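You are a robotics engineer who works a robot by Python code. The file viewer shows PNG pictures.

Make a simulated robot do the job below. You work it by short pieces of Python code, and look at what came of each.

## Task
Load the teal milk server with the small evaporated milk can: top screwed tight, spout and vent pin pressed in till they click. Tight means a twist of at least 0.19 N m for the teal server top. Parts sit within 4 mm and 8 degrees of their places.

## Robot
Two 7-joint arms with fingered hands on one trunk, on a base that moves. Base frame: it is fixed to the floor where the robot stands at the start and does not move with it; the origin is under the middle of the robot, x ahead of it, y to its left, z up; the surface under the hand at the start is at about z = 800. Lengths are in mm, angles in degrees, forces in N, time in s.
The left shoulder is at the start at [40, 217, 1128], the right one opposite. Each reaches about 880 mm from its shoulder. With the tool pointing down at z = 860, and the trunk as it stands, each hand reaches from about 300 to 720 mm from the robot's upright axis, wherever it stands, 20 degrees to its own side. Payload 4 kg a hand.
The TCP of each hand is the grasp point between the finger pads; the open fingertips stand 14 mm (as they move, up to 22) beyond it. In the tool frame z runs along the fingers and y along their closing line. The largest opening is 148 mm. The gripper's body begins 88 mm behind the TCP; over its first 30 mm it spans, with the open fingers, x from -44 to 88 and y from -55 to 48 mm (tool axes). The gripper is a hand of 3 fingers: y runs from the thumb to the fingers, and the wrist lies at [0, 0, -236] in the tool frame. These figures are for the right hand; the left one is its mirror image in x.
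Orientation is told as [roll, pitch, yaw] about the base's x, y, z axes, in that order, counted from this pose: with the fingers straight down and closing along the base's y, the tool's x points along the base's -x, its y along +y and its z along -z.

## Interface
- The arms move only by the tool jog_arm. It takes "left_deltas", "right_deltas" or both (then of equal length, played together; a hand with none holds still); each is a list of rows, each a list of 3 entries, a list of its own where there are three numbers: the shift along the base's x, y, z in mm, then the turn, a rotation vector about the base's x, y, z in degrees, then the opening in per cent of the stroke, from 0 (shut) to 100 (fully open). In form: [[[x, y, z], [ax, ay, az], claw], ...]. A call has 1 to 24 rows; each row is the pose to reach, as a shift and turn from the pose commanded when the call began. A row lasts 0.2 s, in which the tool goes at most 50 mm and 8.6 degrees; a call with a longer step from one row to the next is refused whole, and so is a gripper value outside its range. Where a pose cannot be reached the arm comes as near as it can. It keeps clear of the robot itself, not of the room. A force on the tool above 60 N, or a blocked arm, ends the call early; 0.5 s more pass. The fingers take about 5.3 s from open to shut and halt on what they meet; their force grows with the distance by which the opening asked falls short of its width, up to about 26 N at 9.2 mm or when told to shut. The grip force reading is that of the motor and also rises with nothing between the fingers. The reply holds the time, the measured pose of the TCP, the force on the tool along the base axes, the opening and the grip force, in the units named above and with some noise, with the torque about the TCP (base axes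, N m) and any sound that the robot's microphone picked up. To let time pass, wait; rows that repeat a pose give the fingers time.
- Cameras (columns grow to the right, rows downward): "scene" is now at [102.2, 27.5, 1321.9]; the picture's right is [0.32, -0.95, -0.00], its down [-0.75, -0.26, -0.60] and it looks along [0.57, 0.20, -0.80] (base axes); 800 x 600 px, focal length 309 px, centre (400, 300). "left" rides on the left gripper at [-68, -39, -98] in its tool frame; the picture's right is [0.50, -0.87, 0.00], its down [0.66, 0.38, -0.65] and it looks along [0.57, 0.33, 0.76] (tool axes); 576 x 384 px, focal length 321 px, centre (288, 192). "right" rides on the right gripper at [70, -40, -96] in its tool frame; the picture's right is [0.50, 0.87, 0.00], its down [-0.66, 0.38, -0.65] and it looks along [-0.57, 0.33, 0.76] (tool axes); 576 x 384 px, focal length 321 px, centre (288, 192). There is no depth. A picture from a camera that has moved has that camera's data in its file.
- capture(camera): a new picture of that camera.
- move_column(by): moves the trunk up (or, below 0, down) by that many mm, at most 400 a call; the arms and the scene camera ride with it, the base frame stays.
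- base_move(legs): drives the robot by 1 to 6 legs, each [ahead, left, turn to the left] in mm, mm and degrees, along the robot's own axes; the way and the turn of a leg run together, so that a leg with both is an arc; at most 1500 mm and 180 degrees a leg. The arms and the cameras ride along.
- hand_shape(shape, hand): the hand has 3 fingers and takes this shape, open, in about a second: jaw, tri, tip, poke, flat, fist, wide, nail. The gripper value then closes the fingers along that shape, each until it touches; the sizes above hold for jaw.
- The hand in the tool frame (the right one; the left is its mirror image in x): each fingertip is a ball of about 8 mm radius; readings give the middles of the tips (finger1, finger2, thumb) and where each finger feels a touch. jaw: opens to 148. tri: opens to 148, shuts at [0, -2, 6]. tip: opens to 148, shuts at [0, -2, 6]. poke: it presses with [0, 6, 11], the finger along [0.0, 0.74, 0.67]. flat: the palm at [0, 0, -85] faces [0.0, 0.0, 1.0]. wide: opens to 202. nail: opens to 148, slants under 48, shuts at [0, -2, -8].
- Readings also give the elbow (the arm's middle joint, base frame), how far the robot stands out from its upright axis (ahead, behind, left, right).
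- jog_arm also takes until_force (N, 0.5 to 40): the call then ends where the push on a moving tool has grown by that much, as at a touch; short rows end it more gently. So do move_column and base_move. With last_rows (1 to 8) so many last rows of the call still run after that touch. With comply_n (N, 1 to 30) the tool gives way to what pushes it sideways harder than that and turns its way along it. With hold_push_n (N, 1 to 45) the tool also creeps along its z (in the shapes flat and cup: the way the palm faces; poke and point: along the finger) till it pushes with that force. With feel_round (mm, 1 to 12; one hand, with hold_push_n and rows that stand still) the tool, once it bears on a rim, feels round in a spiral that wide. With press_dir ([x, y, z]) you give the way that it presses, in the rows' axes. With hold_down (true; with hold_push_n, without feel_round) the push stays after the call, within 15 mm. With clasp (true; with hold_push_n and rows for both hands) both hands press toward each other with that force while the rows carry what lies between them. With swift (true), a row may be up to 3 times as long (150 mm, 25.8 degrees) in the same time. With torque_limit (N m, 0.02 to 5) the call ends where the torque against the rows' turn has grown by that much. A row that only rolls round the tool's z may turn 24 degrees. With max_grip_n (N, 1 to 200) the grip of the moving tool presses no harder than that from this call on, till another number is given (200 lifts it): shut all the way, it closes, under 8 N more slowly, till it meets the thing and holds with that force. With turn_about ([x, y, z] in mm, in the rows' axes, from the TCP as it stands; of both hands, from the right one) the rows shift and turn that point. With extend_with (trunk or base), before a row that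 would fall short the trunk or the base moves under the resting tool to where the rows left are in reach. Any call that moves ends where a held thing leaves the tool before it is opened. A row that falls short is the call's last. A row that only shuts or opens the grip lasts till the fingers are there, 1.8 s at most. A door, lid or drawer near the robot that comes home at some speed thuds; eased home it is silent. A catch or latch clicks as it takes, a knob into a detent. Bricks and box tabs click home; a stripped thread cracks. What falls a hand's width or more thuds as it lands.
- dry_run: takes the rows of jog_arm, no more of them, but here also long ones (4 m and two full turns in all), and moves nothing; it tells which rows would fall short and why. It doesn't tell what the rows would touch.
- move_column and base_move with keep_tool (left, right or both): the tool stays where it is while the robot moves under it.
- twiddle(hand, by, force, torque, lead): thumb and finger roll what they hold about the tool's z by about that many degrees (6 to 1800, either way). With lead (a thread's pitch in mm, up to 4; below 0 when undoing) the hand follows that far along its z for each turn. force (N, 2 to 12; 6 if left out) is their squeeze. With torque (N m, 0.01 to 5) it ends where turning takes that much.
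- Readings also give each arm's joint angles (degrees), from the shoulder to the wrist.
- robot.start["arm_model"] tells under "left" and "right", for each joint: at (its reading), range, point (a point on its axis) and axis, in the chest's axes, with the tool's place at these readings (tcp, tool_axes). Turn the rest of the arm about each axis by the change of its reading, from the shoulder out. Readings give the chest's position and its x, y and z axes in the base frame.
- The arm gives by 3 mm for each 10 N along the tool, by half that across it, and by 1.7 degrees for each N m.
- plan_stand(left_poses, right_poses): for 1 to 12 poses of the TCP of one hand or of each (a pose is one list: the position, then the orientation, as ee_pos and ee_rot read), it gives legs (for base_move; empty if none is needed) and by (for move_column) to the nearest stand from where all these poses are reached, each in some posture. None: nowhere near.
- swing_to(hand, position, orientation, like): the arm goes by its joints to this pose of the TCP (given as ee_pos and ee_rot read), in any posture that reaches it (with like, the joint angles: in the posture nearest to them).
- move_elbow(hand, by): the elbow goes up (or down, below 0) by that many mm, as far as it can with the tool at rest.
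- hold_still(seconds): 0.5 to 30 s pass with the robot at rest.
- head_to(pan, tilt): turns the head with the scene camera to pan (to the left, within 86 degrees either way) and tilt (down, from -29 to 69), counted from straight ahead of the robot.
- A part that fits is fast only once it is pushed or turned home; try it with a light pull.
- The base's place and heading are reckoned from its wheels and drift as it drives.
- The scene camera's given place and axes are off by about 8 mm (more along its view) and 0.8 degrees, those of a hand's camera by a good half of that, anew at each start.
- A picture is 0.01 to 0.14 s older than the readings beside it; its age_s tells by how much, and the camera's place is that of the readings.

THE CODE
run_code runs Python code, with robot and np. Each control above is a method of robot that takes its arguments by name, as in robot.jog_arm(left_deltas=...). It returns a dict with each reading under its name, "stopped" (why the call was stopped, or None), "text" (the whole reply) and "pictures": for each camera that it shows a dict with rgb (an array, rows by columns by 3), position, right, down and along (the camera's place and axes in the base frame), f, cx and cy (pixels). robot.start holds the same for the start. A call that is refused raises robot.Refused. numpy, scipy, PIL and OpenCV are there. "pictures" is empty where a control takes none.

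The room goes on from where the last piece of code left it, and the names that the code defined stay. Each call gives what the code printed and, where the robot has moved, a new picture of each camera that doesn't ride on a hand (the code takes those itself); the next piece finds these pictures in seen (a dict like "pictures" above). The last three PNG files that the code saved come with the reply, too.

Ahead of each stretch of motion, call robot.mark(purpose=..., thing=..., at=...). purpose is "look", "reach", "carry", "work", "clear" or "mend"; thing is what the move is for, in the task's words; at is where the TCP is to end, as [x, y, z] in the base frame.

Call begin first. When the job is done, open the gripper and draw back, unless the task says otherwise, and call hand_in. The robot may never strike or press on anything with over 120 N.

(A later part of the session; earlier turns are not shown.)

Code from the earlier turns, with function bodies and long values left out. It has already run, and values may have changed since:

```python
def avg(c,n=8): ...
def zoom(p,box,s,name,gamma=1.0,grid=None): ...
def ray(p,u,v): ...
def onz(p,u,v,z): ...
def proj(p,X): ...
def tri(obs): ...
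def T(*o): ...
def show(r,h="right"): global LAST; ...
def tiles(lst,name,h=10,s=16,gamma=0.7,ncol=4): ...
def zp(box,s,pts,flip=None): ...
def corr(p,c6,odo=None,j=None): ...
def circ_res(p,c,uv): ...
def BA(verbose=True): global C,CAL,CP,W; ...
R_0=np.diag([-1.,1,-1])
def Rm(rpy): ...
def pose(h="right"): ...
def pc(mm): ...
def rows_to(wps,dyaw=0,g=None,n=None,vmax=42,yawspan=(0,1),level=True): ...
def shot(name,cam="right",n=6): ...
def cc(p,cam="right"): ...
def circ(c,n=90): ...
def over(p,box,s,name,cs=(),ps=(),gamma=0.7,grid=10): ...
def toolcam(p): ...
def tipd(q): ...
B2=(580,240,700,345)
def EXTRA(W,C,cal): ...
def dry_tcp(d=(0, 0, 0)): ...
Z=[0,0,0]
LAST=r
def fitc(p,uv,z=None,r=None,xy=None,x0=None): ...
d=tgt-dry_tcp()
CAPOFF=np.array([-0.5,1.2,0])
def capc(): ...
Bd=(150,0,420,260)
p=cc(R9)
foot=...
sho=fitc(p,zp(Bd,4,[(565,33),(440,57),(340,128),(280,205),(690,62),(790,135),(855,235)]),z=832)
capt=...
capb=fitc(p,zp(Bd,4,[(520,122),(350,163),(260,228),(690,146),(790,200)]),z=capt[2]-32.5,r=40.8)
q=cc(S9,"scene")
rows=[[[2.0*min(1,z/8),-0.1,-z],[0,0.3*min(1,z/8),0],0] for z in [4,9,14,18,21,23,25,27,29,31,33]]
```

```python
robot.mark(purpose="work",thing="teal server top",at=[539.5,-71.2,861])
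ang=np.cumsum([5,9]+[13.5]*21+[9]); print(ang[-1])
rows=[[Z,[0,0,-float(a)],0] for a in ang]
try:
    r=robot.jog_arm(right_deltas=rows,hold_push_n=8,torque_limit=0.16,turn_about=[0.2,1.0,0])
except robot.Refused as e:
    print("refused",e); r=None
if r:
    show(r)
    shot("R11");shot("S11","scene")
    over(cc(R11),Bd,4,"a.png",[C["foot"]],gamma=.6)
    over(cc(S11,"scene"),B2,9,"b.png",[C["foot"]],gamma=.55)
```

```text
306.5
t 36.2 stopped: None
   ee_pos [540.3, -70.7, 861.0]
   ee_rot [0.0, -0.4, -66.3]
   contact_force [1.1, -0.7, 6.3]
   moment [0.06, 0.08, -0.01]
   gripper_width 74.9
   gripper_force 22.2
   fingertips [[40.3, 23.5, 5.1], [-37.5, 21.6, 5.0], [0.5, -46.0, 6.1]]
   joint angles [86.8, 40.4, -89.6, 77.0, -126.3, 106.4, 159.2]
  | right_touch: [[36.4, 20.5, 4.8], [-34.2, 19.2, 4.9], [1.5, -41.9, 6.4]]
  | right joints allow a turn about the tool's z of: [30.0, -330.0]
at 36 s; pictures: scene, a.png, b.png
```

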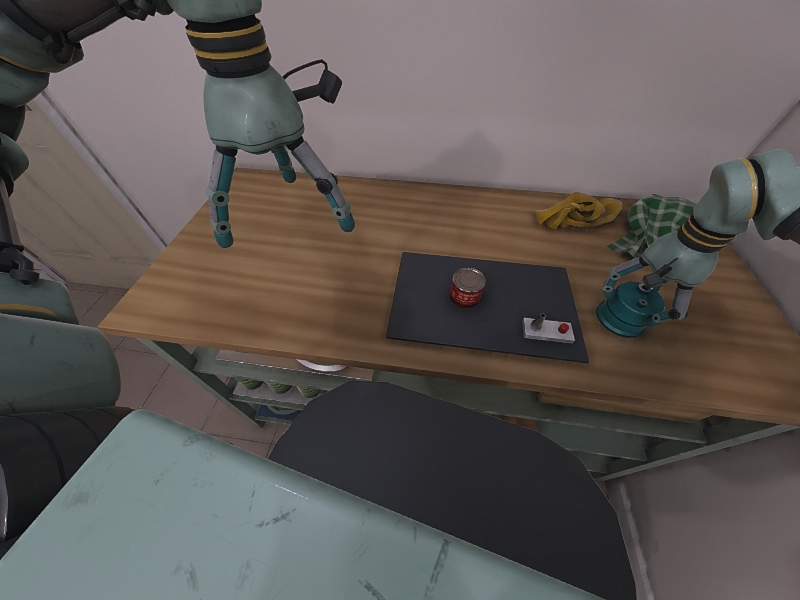

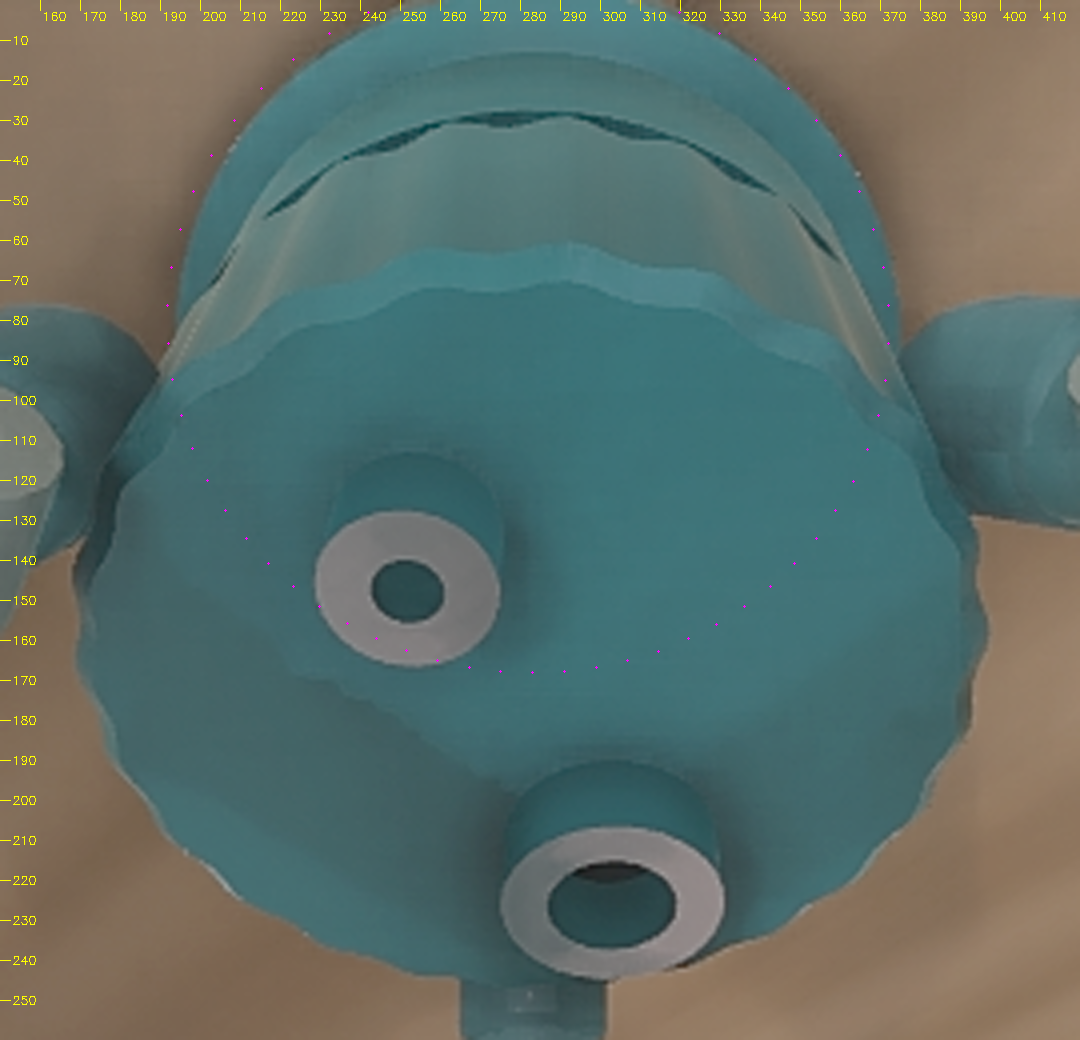

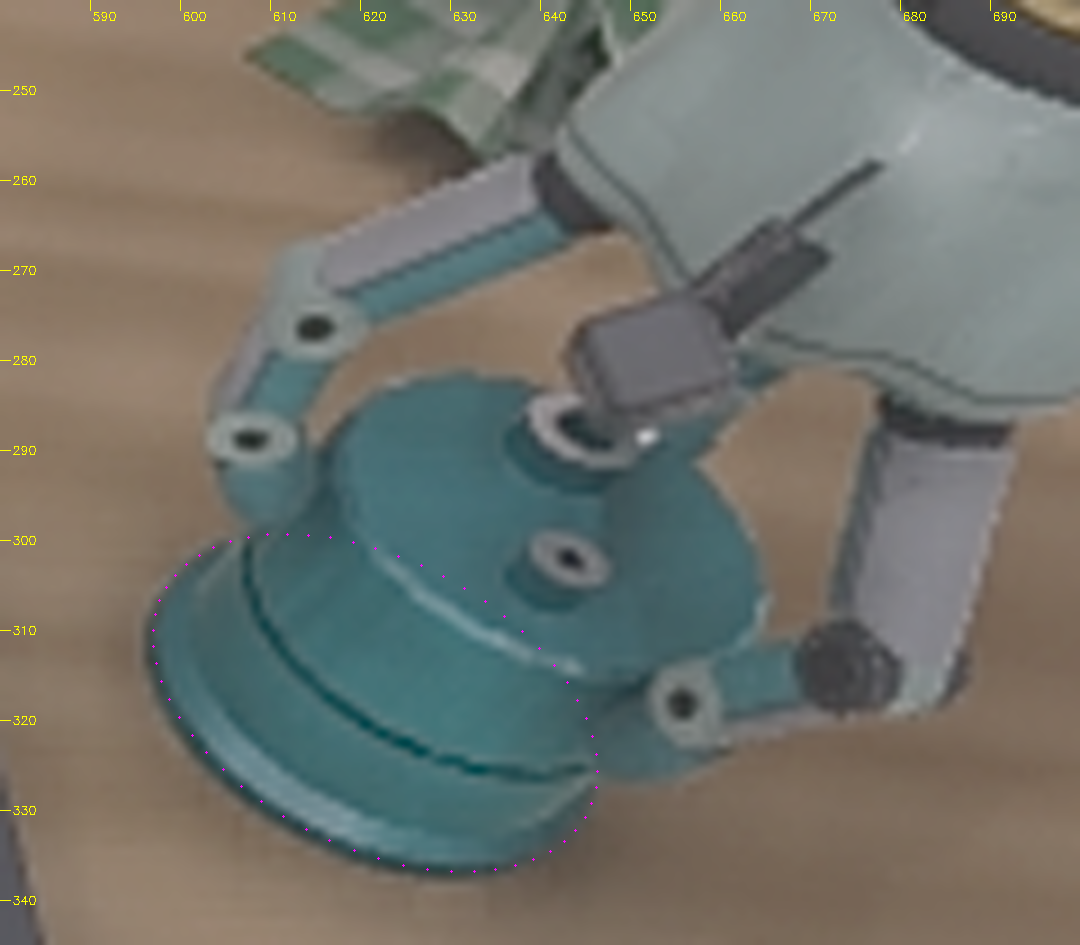

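```python
robot.mark(purpose="work",thing="teal server top",at=[539.8,-71,861])
ang=np.cumsum([12,20]+[23.5]*9+[20,12]); print(ang[-1])
rows=[[[0,0,1.5],Z,pc(92)]]+[[[0,0,1.5],[0,0,float(a)],pc(92)] for a in ang]+[[[0,0,1.5],[0,0,float(ang[-1])],0]]
show(robot.jog_arm(right_deltas=rows))
shot("R12");shot("S12","scene")
over(cc(R12),Bd,4,"a.png",[C["foot"]],gamma=.6)
over(cc(S12,"scene"),B2,9,"b.png",[C["foot"]],gamma=.55)
```

```text
275.5
t 40.7 stopped: None
   ee_pos [540.2, -70.8, 858.4]
   ee_rot [-0.2, -0.5, -151.1]
   contact_force [0.5, -1.0, -0.6]
   moment [0.01, -0.01, -0.03]
   gripper_width 75.4
   gripper_force 22.0
   fingertips [[37.5, 20.1, 5.3], [-39.9, 23.6, 4.6], [-0.3, -47.2, 6.2]]
   joint angles [99.9, 38.1, -114.5, 76.5, -103.7, 88.5, -109.9]
  | right_touch: [[32.9, 19.5, 4.8], [-35.5, 21.0, 5.7], [-0.7, -42.2, 6.3]]
  | right joints allow a turn about the tool's z of: [290.0, -60.0]
at 41 s; pictures: scene, a.png, b.png
```

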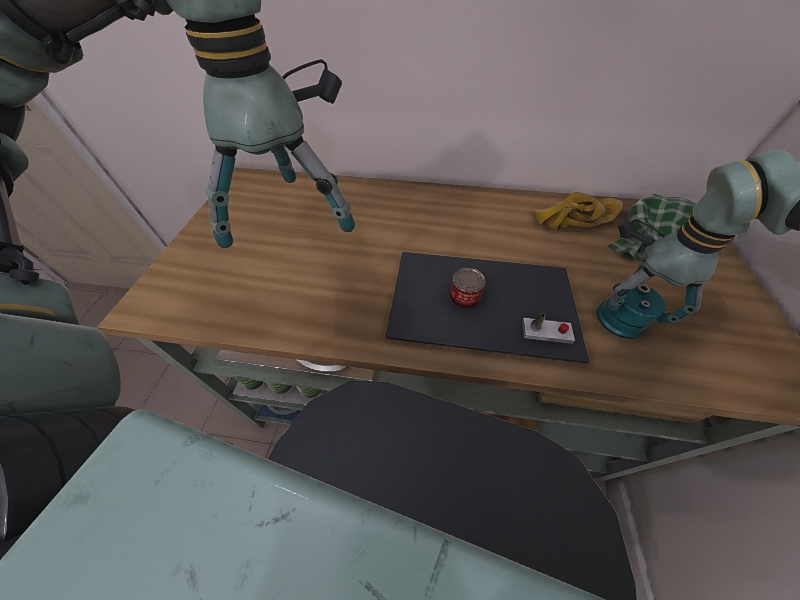

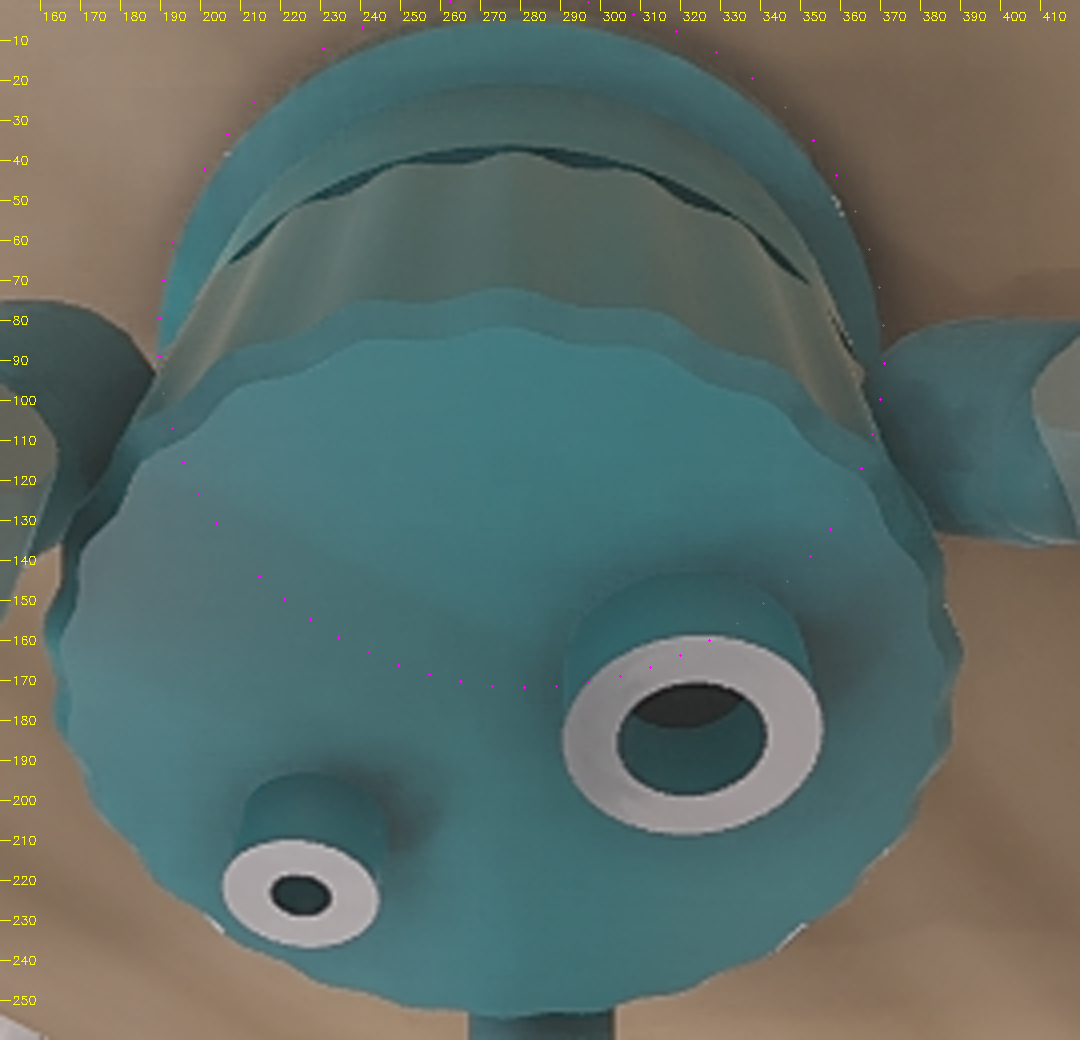

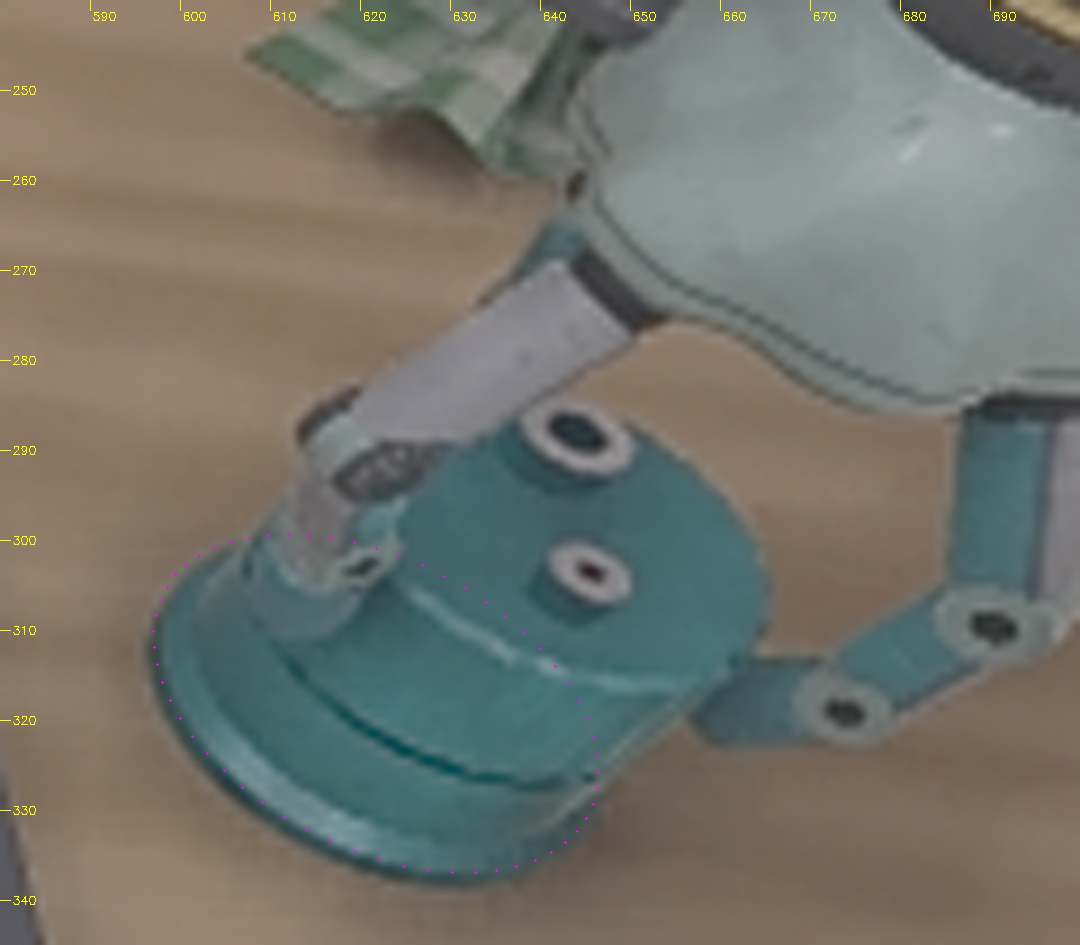

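```python
def tipcentre():
    T=np.array(LAST["right_fingertips"])[:,:2]
    c=np.linalg.solve(2*(T[1:]-T[0]),(T[1:]**2).sum(1)-(T[0]**2).sum())
    return Rm(pose()[1]).as_matrix()@R_0@np.r_[c,0]
print(tipcentre())
robot.mark(purpose="work",thing="teal server top",at=[537.5,-70,857])
ang=np.cumsum([5,9]+[10]*22)
show(robot.jog_arm(right_deltas=[[Z,[0,0,-float(a)],0] for a in ang],hold_push_n=10,torque_limit=0.12,turn_about=[-2.7,0.7,0]))
shot("R13");shot("S13","scene")
over(cc(R13),Bd,4,"a.png",[C["foot"]],gamma=.6)
over(cc(S13,"scene"),B2,9,"b.png",[C["foot"]],gamma=.55)
```

```text
[-2.87  0.5   0.03]
t 46.1 stopped: None
   ee_pos [535.7, -67.3, 856.2]
   ee_rot [-0.3, -0.6, -25.3]
   contact_force [-1.2, -1.4, 9.5]
   moment [-0.02, -0.01, 0.03]
   gripper_width 75.4
   gripper_force 22.6
   fingertips [[37.5, 20.1, 5.3], [-39.9, 23.6, 4.6], [-0.3, -47.2, 6.2]]
   joint angles [87.7, 40.7, -92.4, 78.6, -124.1, 103.5, 120.7]
  | right_touch: [[32.6, 19.0, 5.3], [-36.1, 20.9, 5.6], [-1.2, -42.2, 4.6]]
  | right joints allow a turn about the tool's z of: [70.0, -300.0]
at 46 s; pictures: scene, a.png, b.png
```

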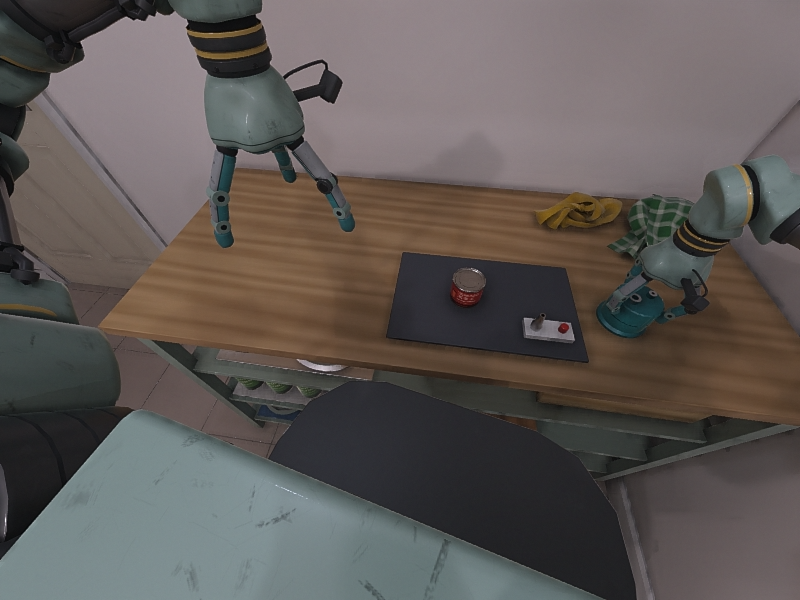

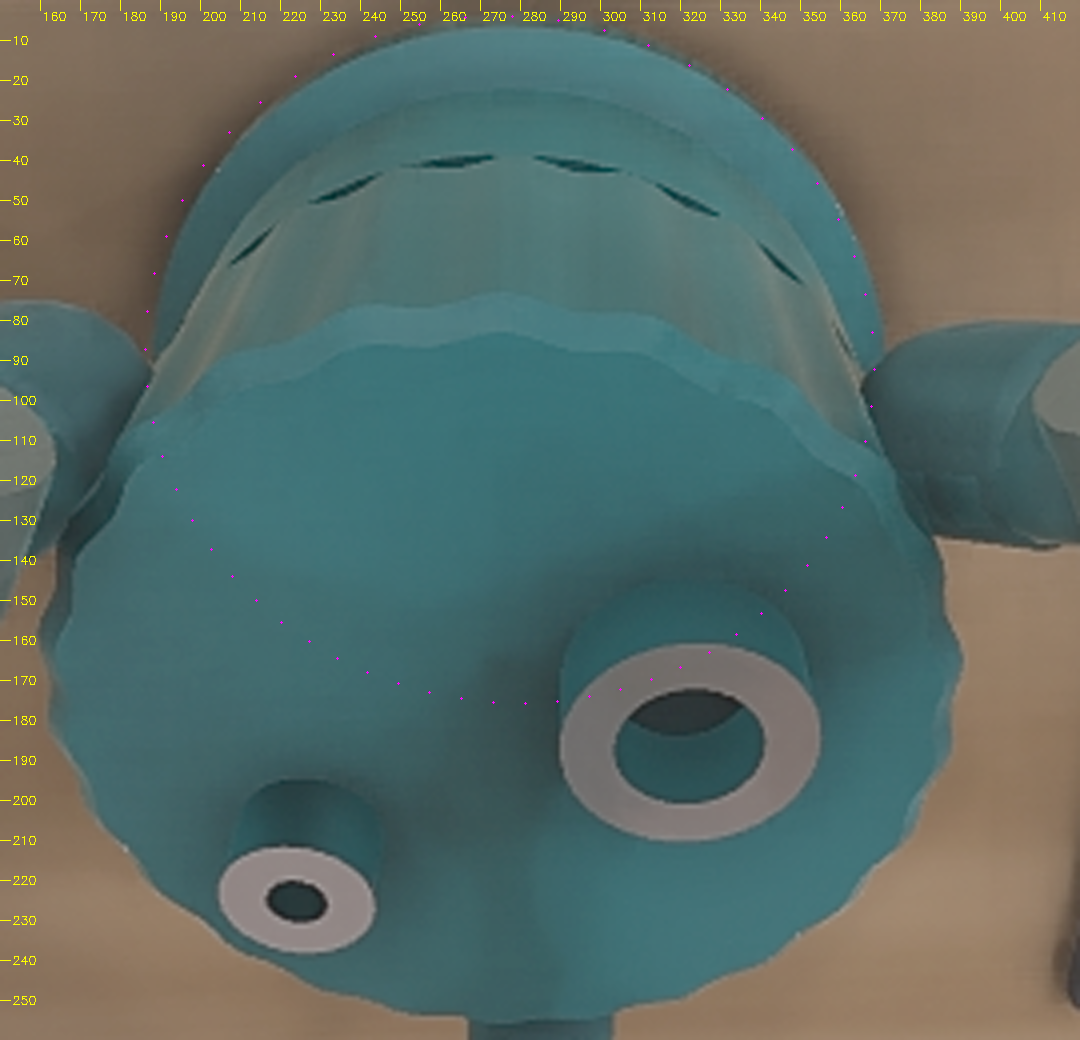

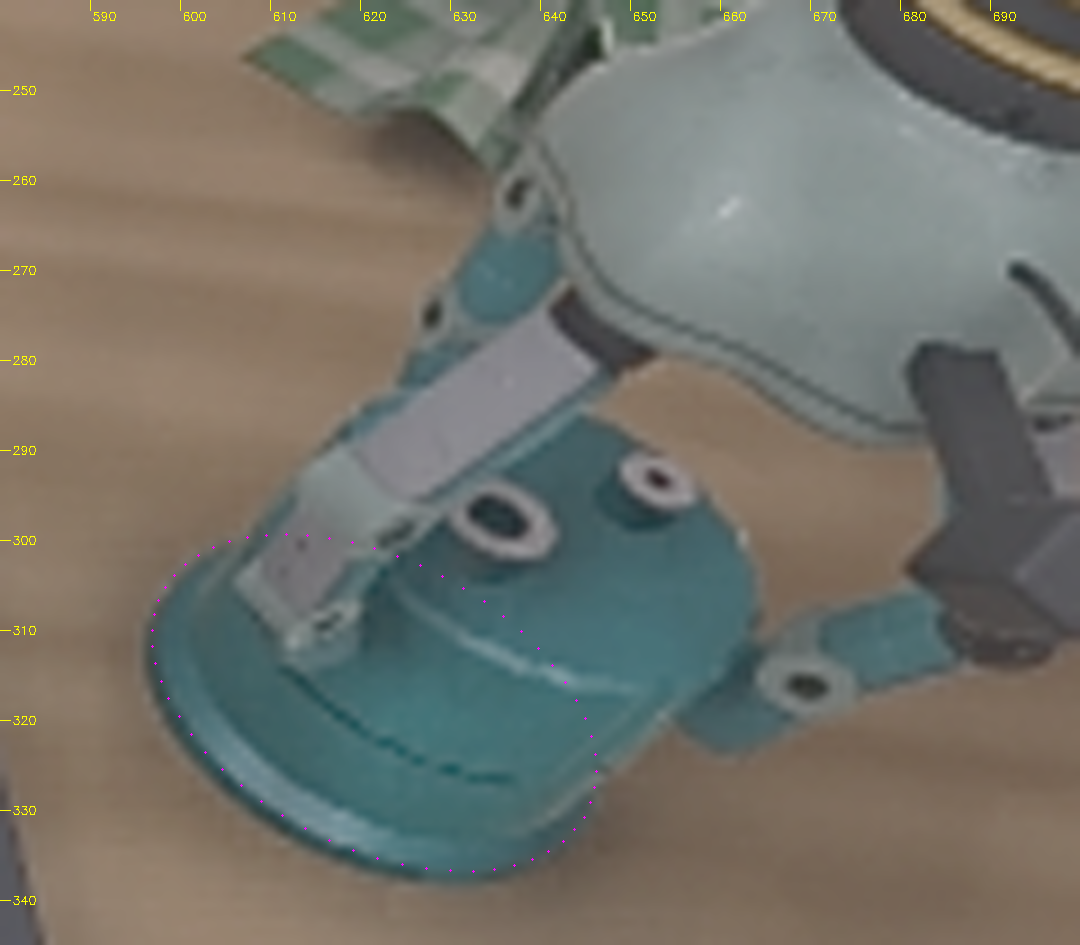

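```python
ang=np.cumsum([3.0]*19)
show(robot.jog_arm(right_deltas=[[Z,[0,0,-float(a)],0] for a in ang],hold_push_n=18,torque_limit=0.25,turn_about=[float(x) for x in tipcentre()]))
shot("R14");shot("S14","scene")
over(cc(R14),Bd,4,"a.png",[C["foot"]],gamma=.6)
over(cc(S14,"scene"),B2,9,"b.png",[C["foot"]],gamma=.55)
```

```text
t 50.4 stopped: None
   ee_pos [540.1, -67.7, 855.0]
   ee_rot [0.0, -0.5, -82.0]
   contact_force [-1.0, -0.8, 16.8]
   moment [-0.07, 0.21, 0.03]
   gripper_width 76.0
   gripper_force 21.7
   fingertips [[36.3, 21.1, 4.8], [-40.0, 23.4, 5.3], [0.6, -47.8, 5.2]]
   joint angles [83.2, 39.8, -84.4, 76.8, -131.2, 109.6, 173.3]
  | right_touch: [[32.7, 17.5, 4.8], [-35.9, 21.0, 4.4], [-1.4, -42.7, 4.4]]
  | right joints allow a turn about the tool's z of: [10.0, -350.0]
at 50 s; pictures: scene, a.png, b.png
```

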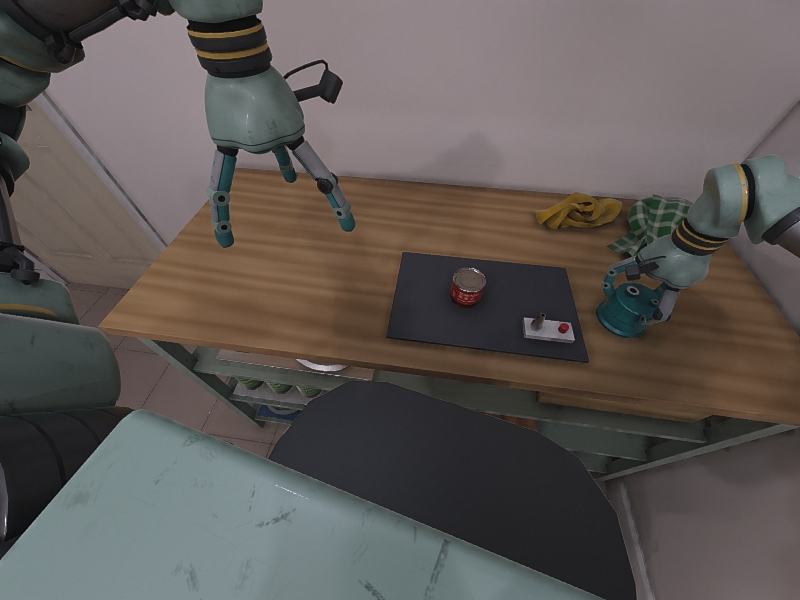

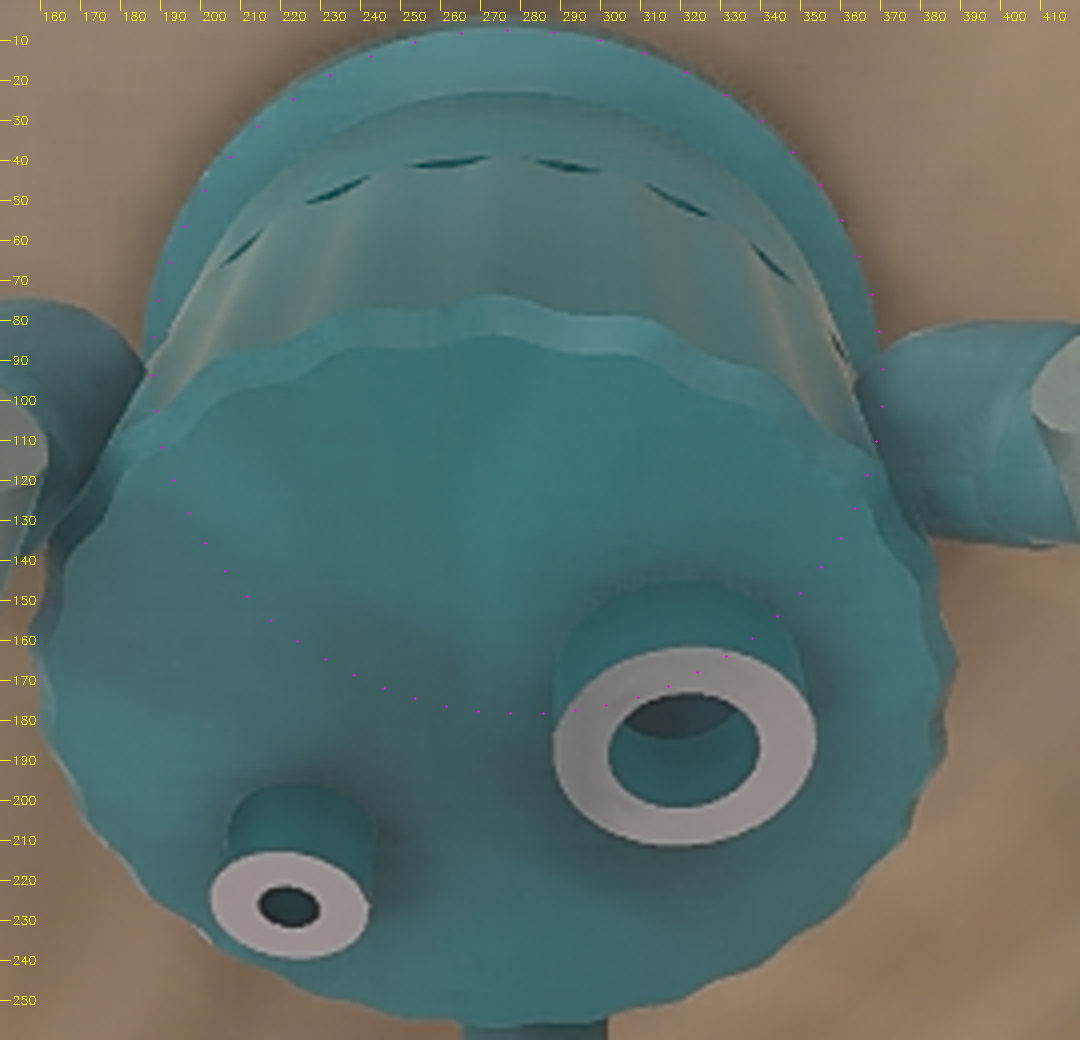

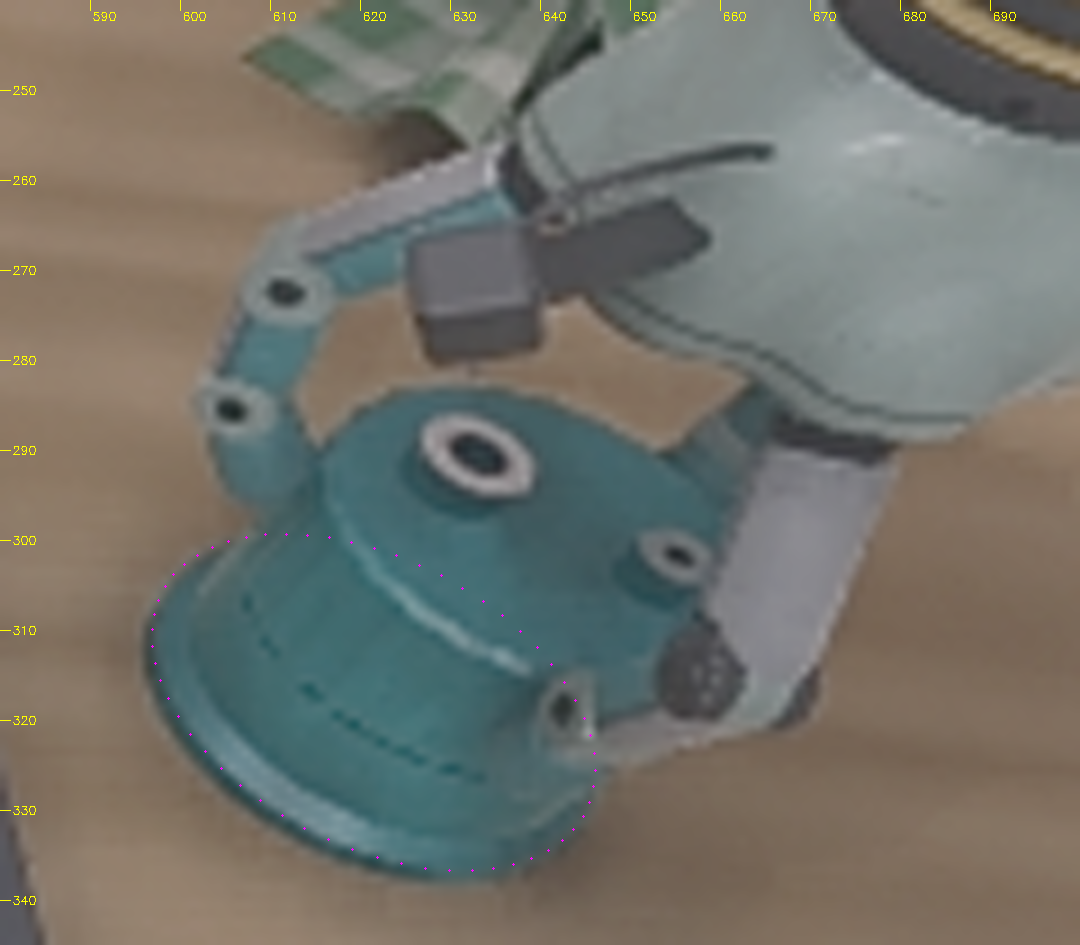

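```python
c=tipcentre(); print(c, pose()[0]+c)
robot.mark(purpose="work",thing="teal server top",at=[538.7,-70.5,858])
r=robot.jog_arm(right_deltas=[[[0,0,5],Z,pc(94)]]); LAST=r; print(r["right_ee_pos"],r["right_gripper_width"],r["stopped"])
assert r["right_gripper_width"]>90
ang=np.cumsum([12,20,23,23,23,23,18,10]); d=np.array([538.7,-70.5,858])-pose()[0]
show(robot.jog_arm(right_deltas=[[list(d*a/ang[-1]),[0,0,float(a)],pc(94)] for a in ang]))
shot("R15");shot("S15","scene")
over(cc(R15),Bd,4,"a.png",[C["foot"]],gamma=.6)
over(cc(S15,"scene"),B2,9,"b.png",[C["foot"]],gamma=.55)
```

```text
[-2.06 -2.91  0.02] [538.04 -70.61 855.02]
[540.1, -69.1, 849.3] 85.2 None
Traceback (most recent call last):
  File "code30", line 5, in <module>
    assert r["right_gripper_width"]>90
           ^^^^^^^^^^^^^^^^^^^^^^^^^^^
AssertionError
at 51 s; pictures: scene
```

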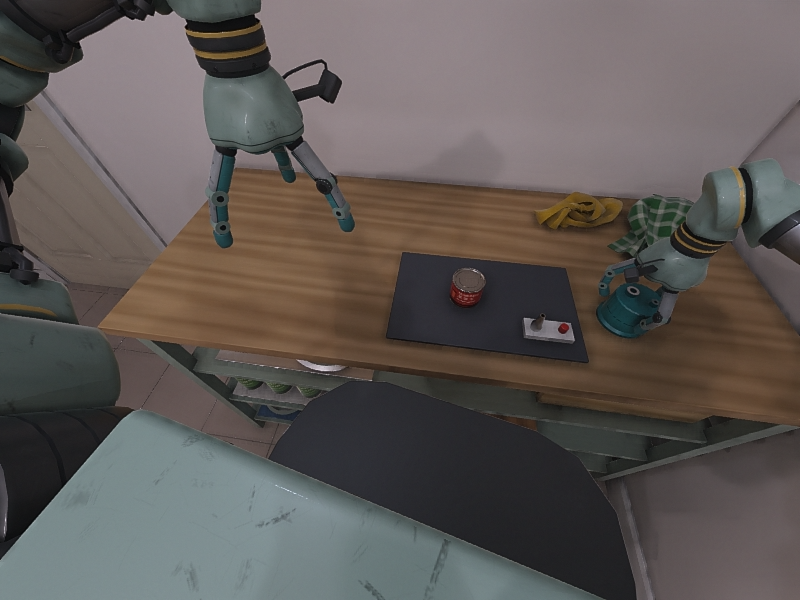

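```python
ang=np.cumsum([6,16,23,23,23,23,23,15]); d=np.array([538.5,-70.6,858])-pose()[0]
show(robot.jog_arm(right_deltas=[[list(d*min(1,(i+1)/4)),[0,0,float(a)],pc(94)] for i,a in enumerate(ang)]))
shot("R15");shot("S15","scene")
over(cc(R15),Bd,4,"a.png",[C["foot"]],gamma=.6)
over(cc(S15,"scene"),B2,9,"b.png",[C["foot"]],gamma=.55)
```

```text
Traceback (most recent call last):
  File "code31", line 3, in <module>
    show(robot.jog_arm(right_deltas=[[list(d*min(1,(i+1)/4)),[0,0,float(a)],pc(94)] for i,a in enumerate(ang)]))
         ~~~~~~~~~~~~~^^^^^^^^^^^^^^^^^^^^^^^^^^^^^^^^^^^^^^^^^^^^^^^^^^^^^^^^^^^^^^^^^^^^^^^^^^^^^^^^^^^^^^^^^
Refused: row 2 steps farther than a row can; nothing moved
at 51 s; pictures: scene
```

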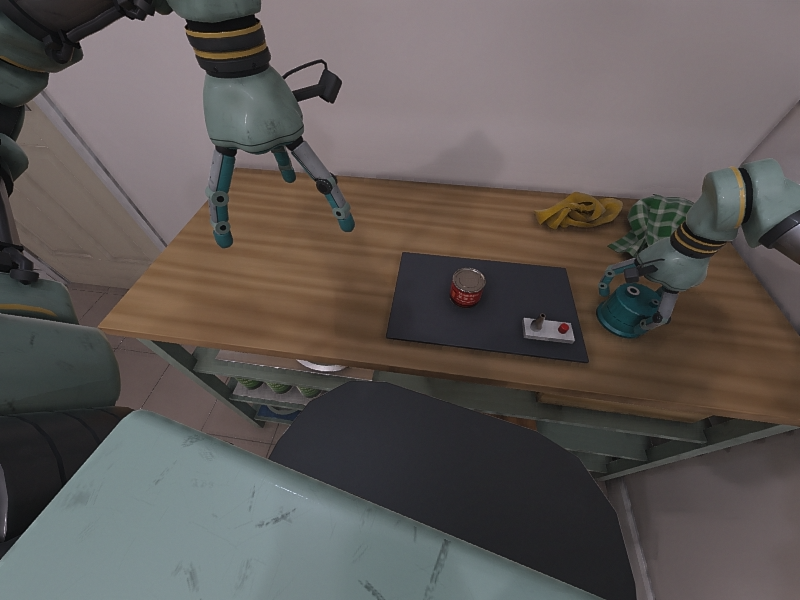

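```python
ang=np.cumsum([5,8.4,20,23,23,23,23,18,8]); d=np.array([538.5,-70.6,858])-pose()[0]
show(robot.jog_arm(right_deltas=[[list(d*min(1,(i+1)/2)),[0,0,float(a)],pc(94)] for i,a in enumerate(ang)]))
e=np.array([538.5,-70.6,858])-pose()[0]
if np.abs(e).max()<3.5:
    show(robot.jog_arm(right_deltas=[[Z,Z,0]]))
shot("R15");shot("S15","scene")
over(cc(R15),Bd,4,"a.png",[C["foot"]],gamma=.6)
over(cc(S15,"scene"),B2,9,"b.png",[C["foot"]],gamma=.55)
```

```text
t 53.7 stopped: None
   ee_pos [539.1, -69.5, 858.2]
   ee_rot [-0.3, -0.3, 69.3]
   contact_force [0.6, 0.2, 0.3]
   moment [-0.05, 0.02, 0.01]
   gripper_width 92.1
   gripper_force 0.1
   fingertips [[48.0, 26.8, 5.5], [-48.7, 27.4, 5.7], [0.6, -55.0, 5.3]]
   joint angles [92.9, 40.6, -101.1, 78.3, -115.7, 97.0, 28.4]
  | right joints allow a turn about the tool's z of: [170.0, -200.0]
t 55.1 stopped: None
   ee_pos [539.1, -69.9, 858.0]
   ee_rot [-0.3, -0.3, 69.2]
   contact_force [0.8, 0.3, -0.3]
   moment [0.0, 0.02, 0.02]
   gripper_width 75.0
   gripper_force 21.7
   fingertips [[38.9, 22.7, 5.4], [-40.4, 23.1, 6.7], [-0.4, -45.3, 5.1]]
   joint angles [92.9, 40.7, -101.1, 78.3, -115.7, 97.0, 28.5]
  | right_mean force: [0.12, -0.05, 0.24]
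  | right_touch: [[34.7, 20.3, 5.4], [-35.0, 20.6, 5.6], [1.0, -39.6, 5.1]]
  | right joints allow a turn about the tool's z of: [170.0, -200.0]
at 55 s; pictures: scene, a.png, b.png
```

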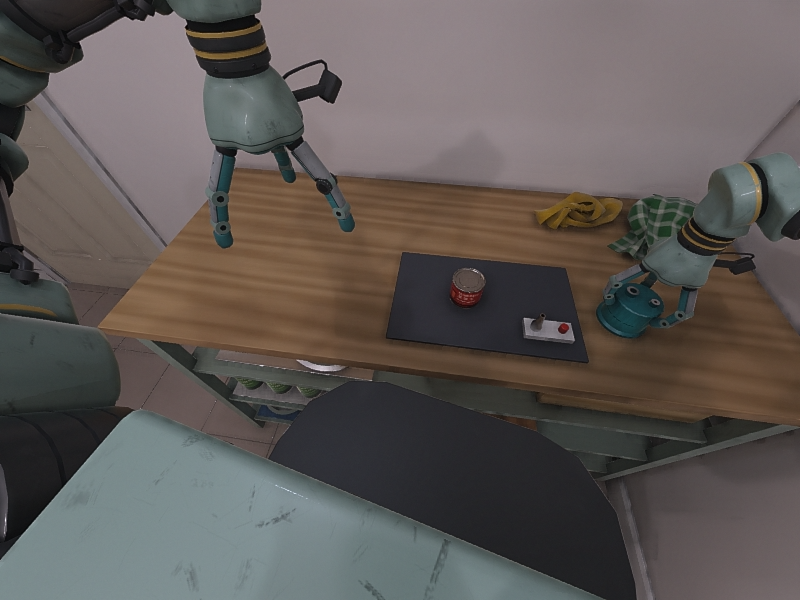

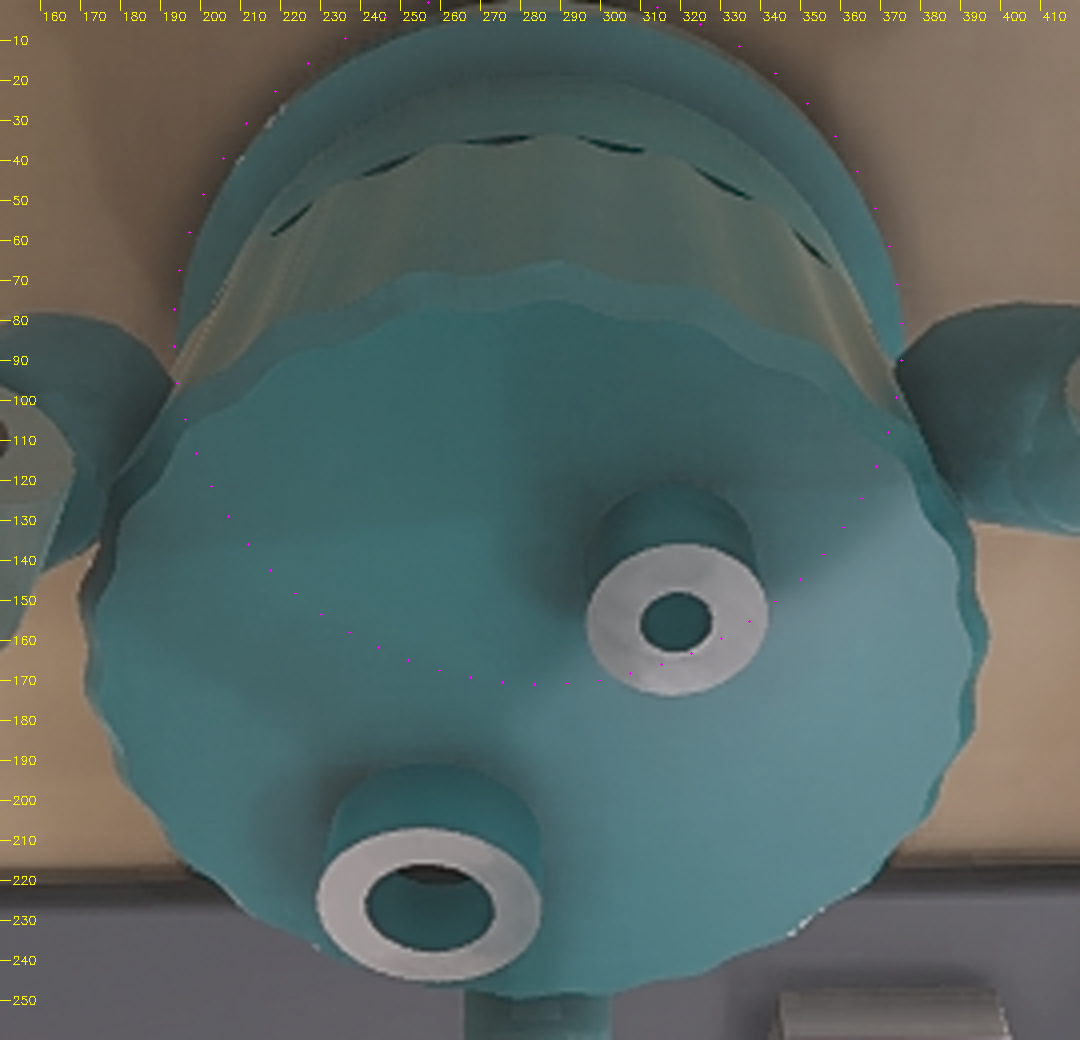

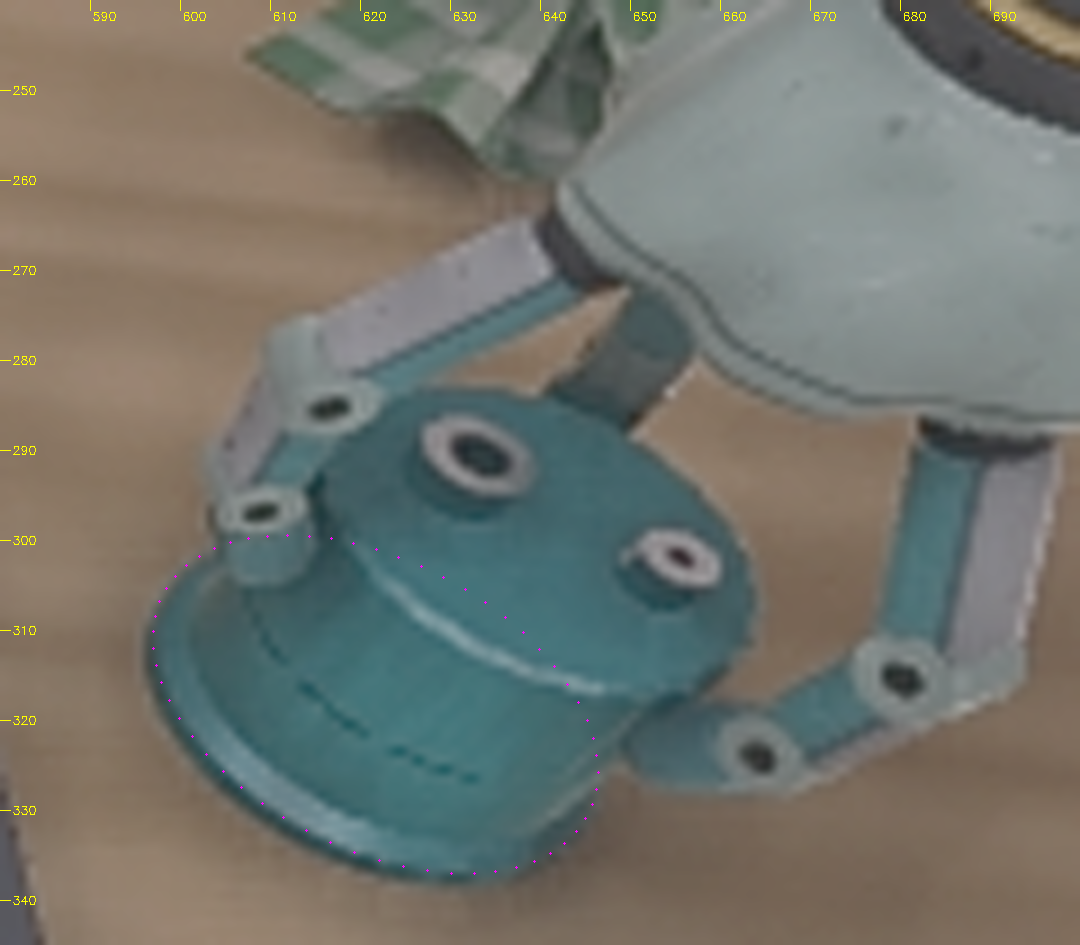

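```python
robot.mark(purpose="work",thing="teal server top",at=[539,-70,857])
ang=np.cumsum([0.5,1,2,3]+[4.0]*20)
show(robot.jog_arm(right_deltas=[[Z,[0,0,-float(a)],0] for a in ang],hold_push_n=18,torque_limit=0.26))
shot("R16");shot("S16","scene")
over(cc(R16),Bd,4,"a.png",[C["foot"]],gamma=.6)
over(cc(S16,"scene"),B2,9,"b.png",[C["foot"]],gamma=.55)
```

```text
t 60.5 stopped: None
   ee_pos [538.3, -69.5, 857.0]
   ee_rot [-0.4, -0.5, -17.1]
   contact_force [-1.4, -2.5, 18.8]
   moment [-0.11, 0.11, 0.09]
   gripper_width 75.5
   gripper_force 21.9
   fingertips [[40.1, 21.6, 5.3], [-39.0, 21.5, 4.2], [0.0, -46.3, 4.3]]
   joint angles [86.9, 40.4, -91.1, 77.3, -125.1, 104.5, 111.3]
  | right_touch: [[36.7, 20.3, 4.7], [-35.2, 21.0, 4.9], [0.3, -40.8, 4.9]]
  | right joints allow a turn about the tool's z of: [80.0, -290.0]
at 61 s; pictures: scene, a.png, b.png
```

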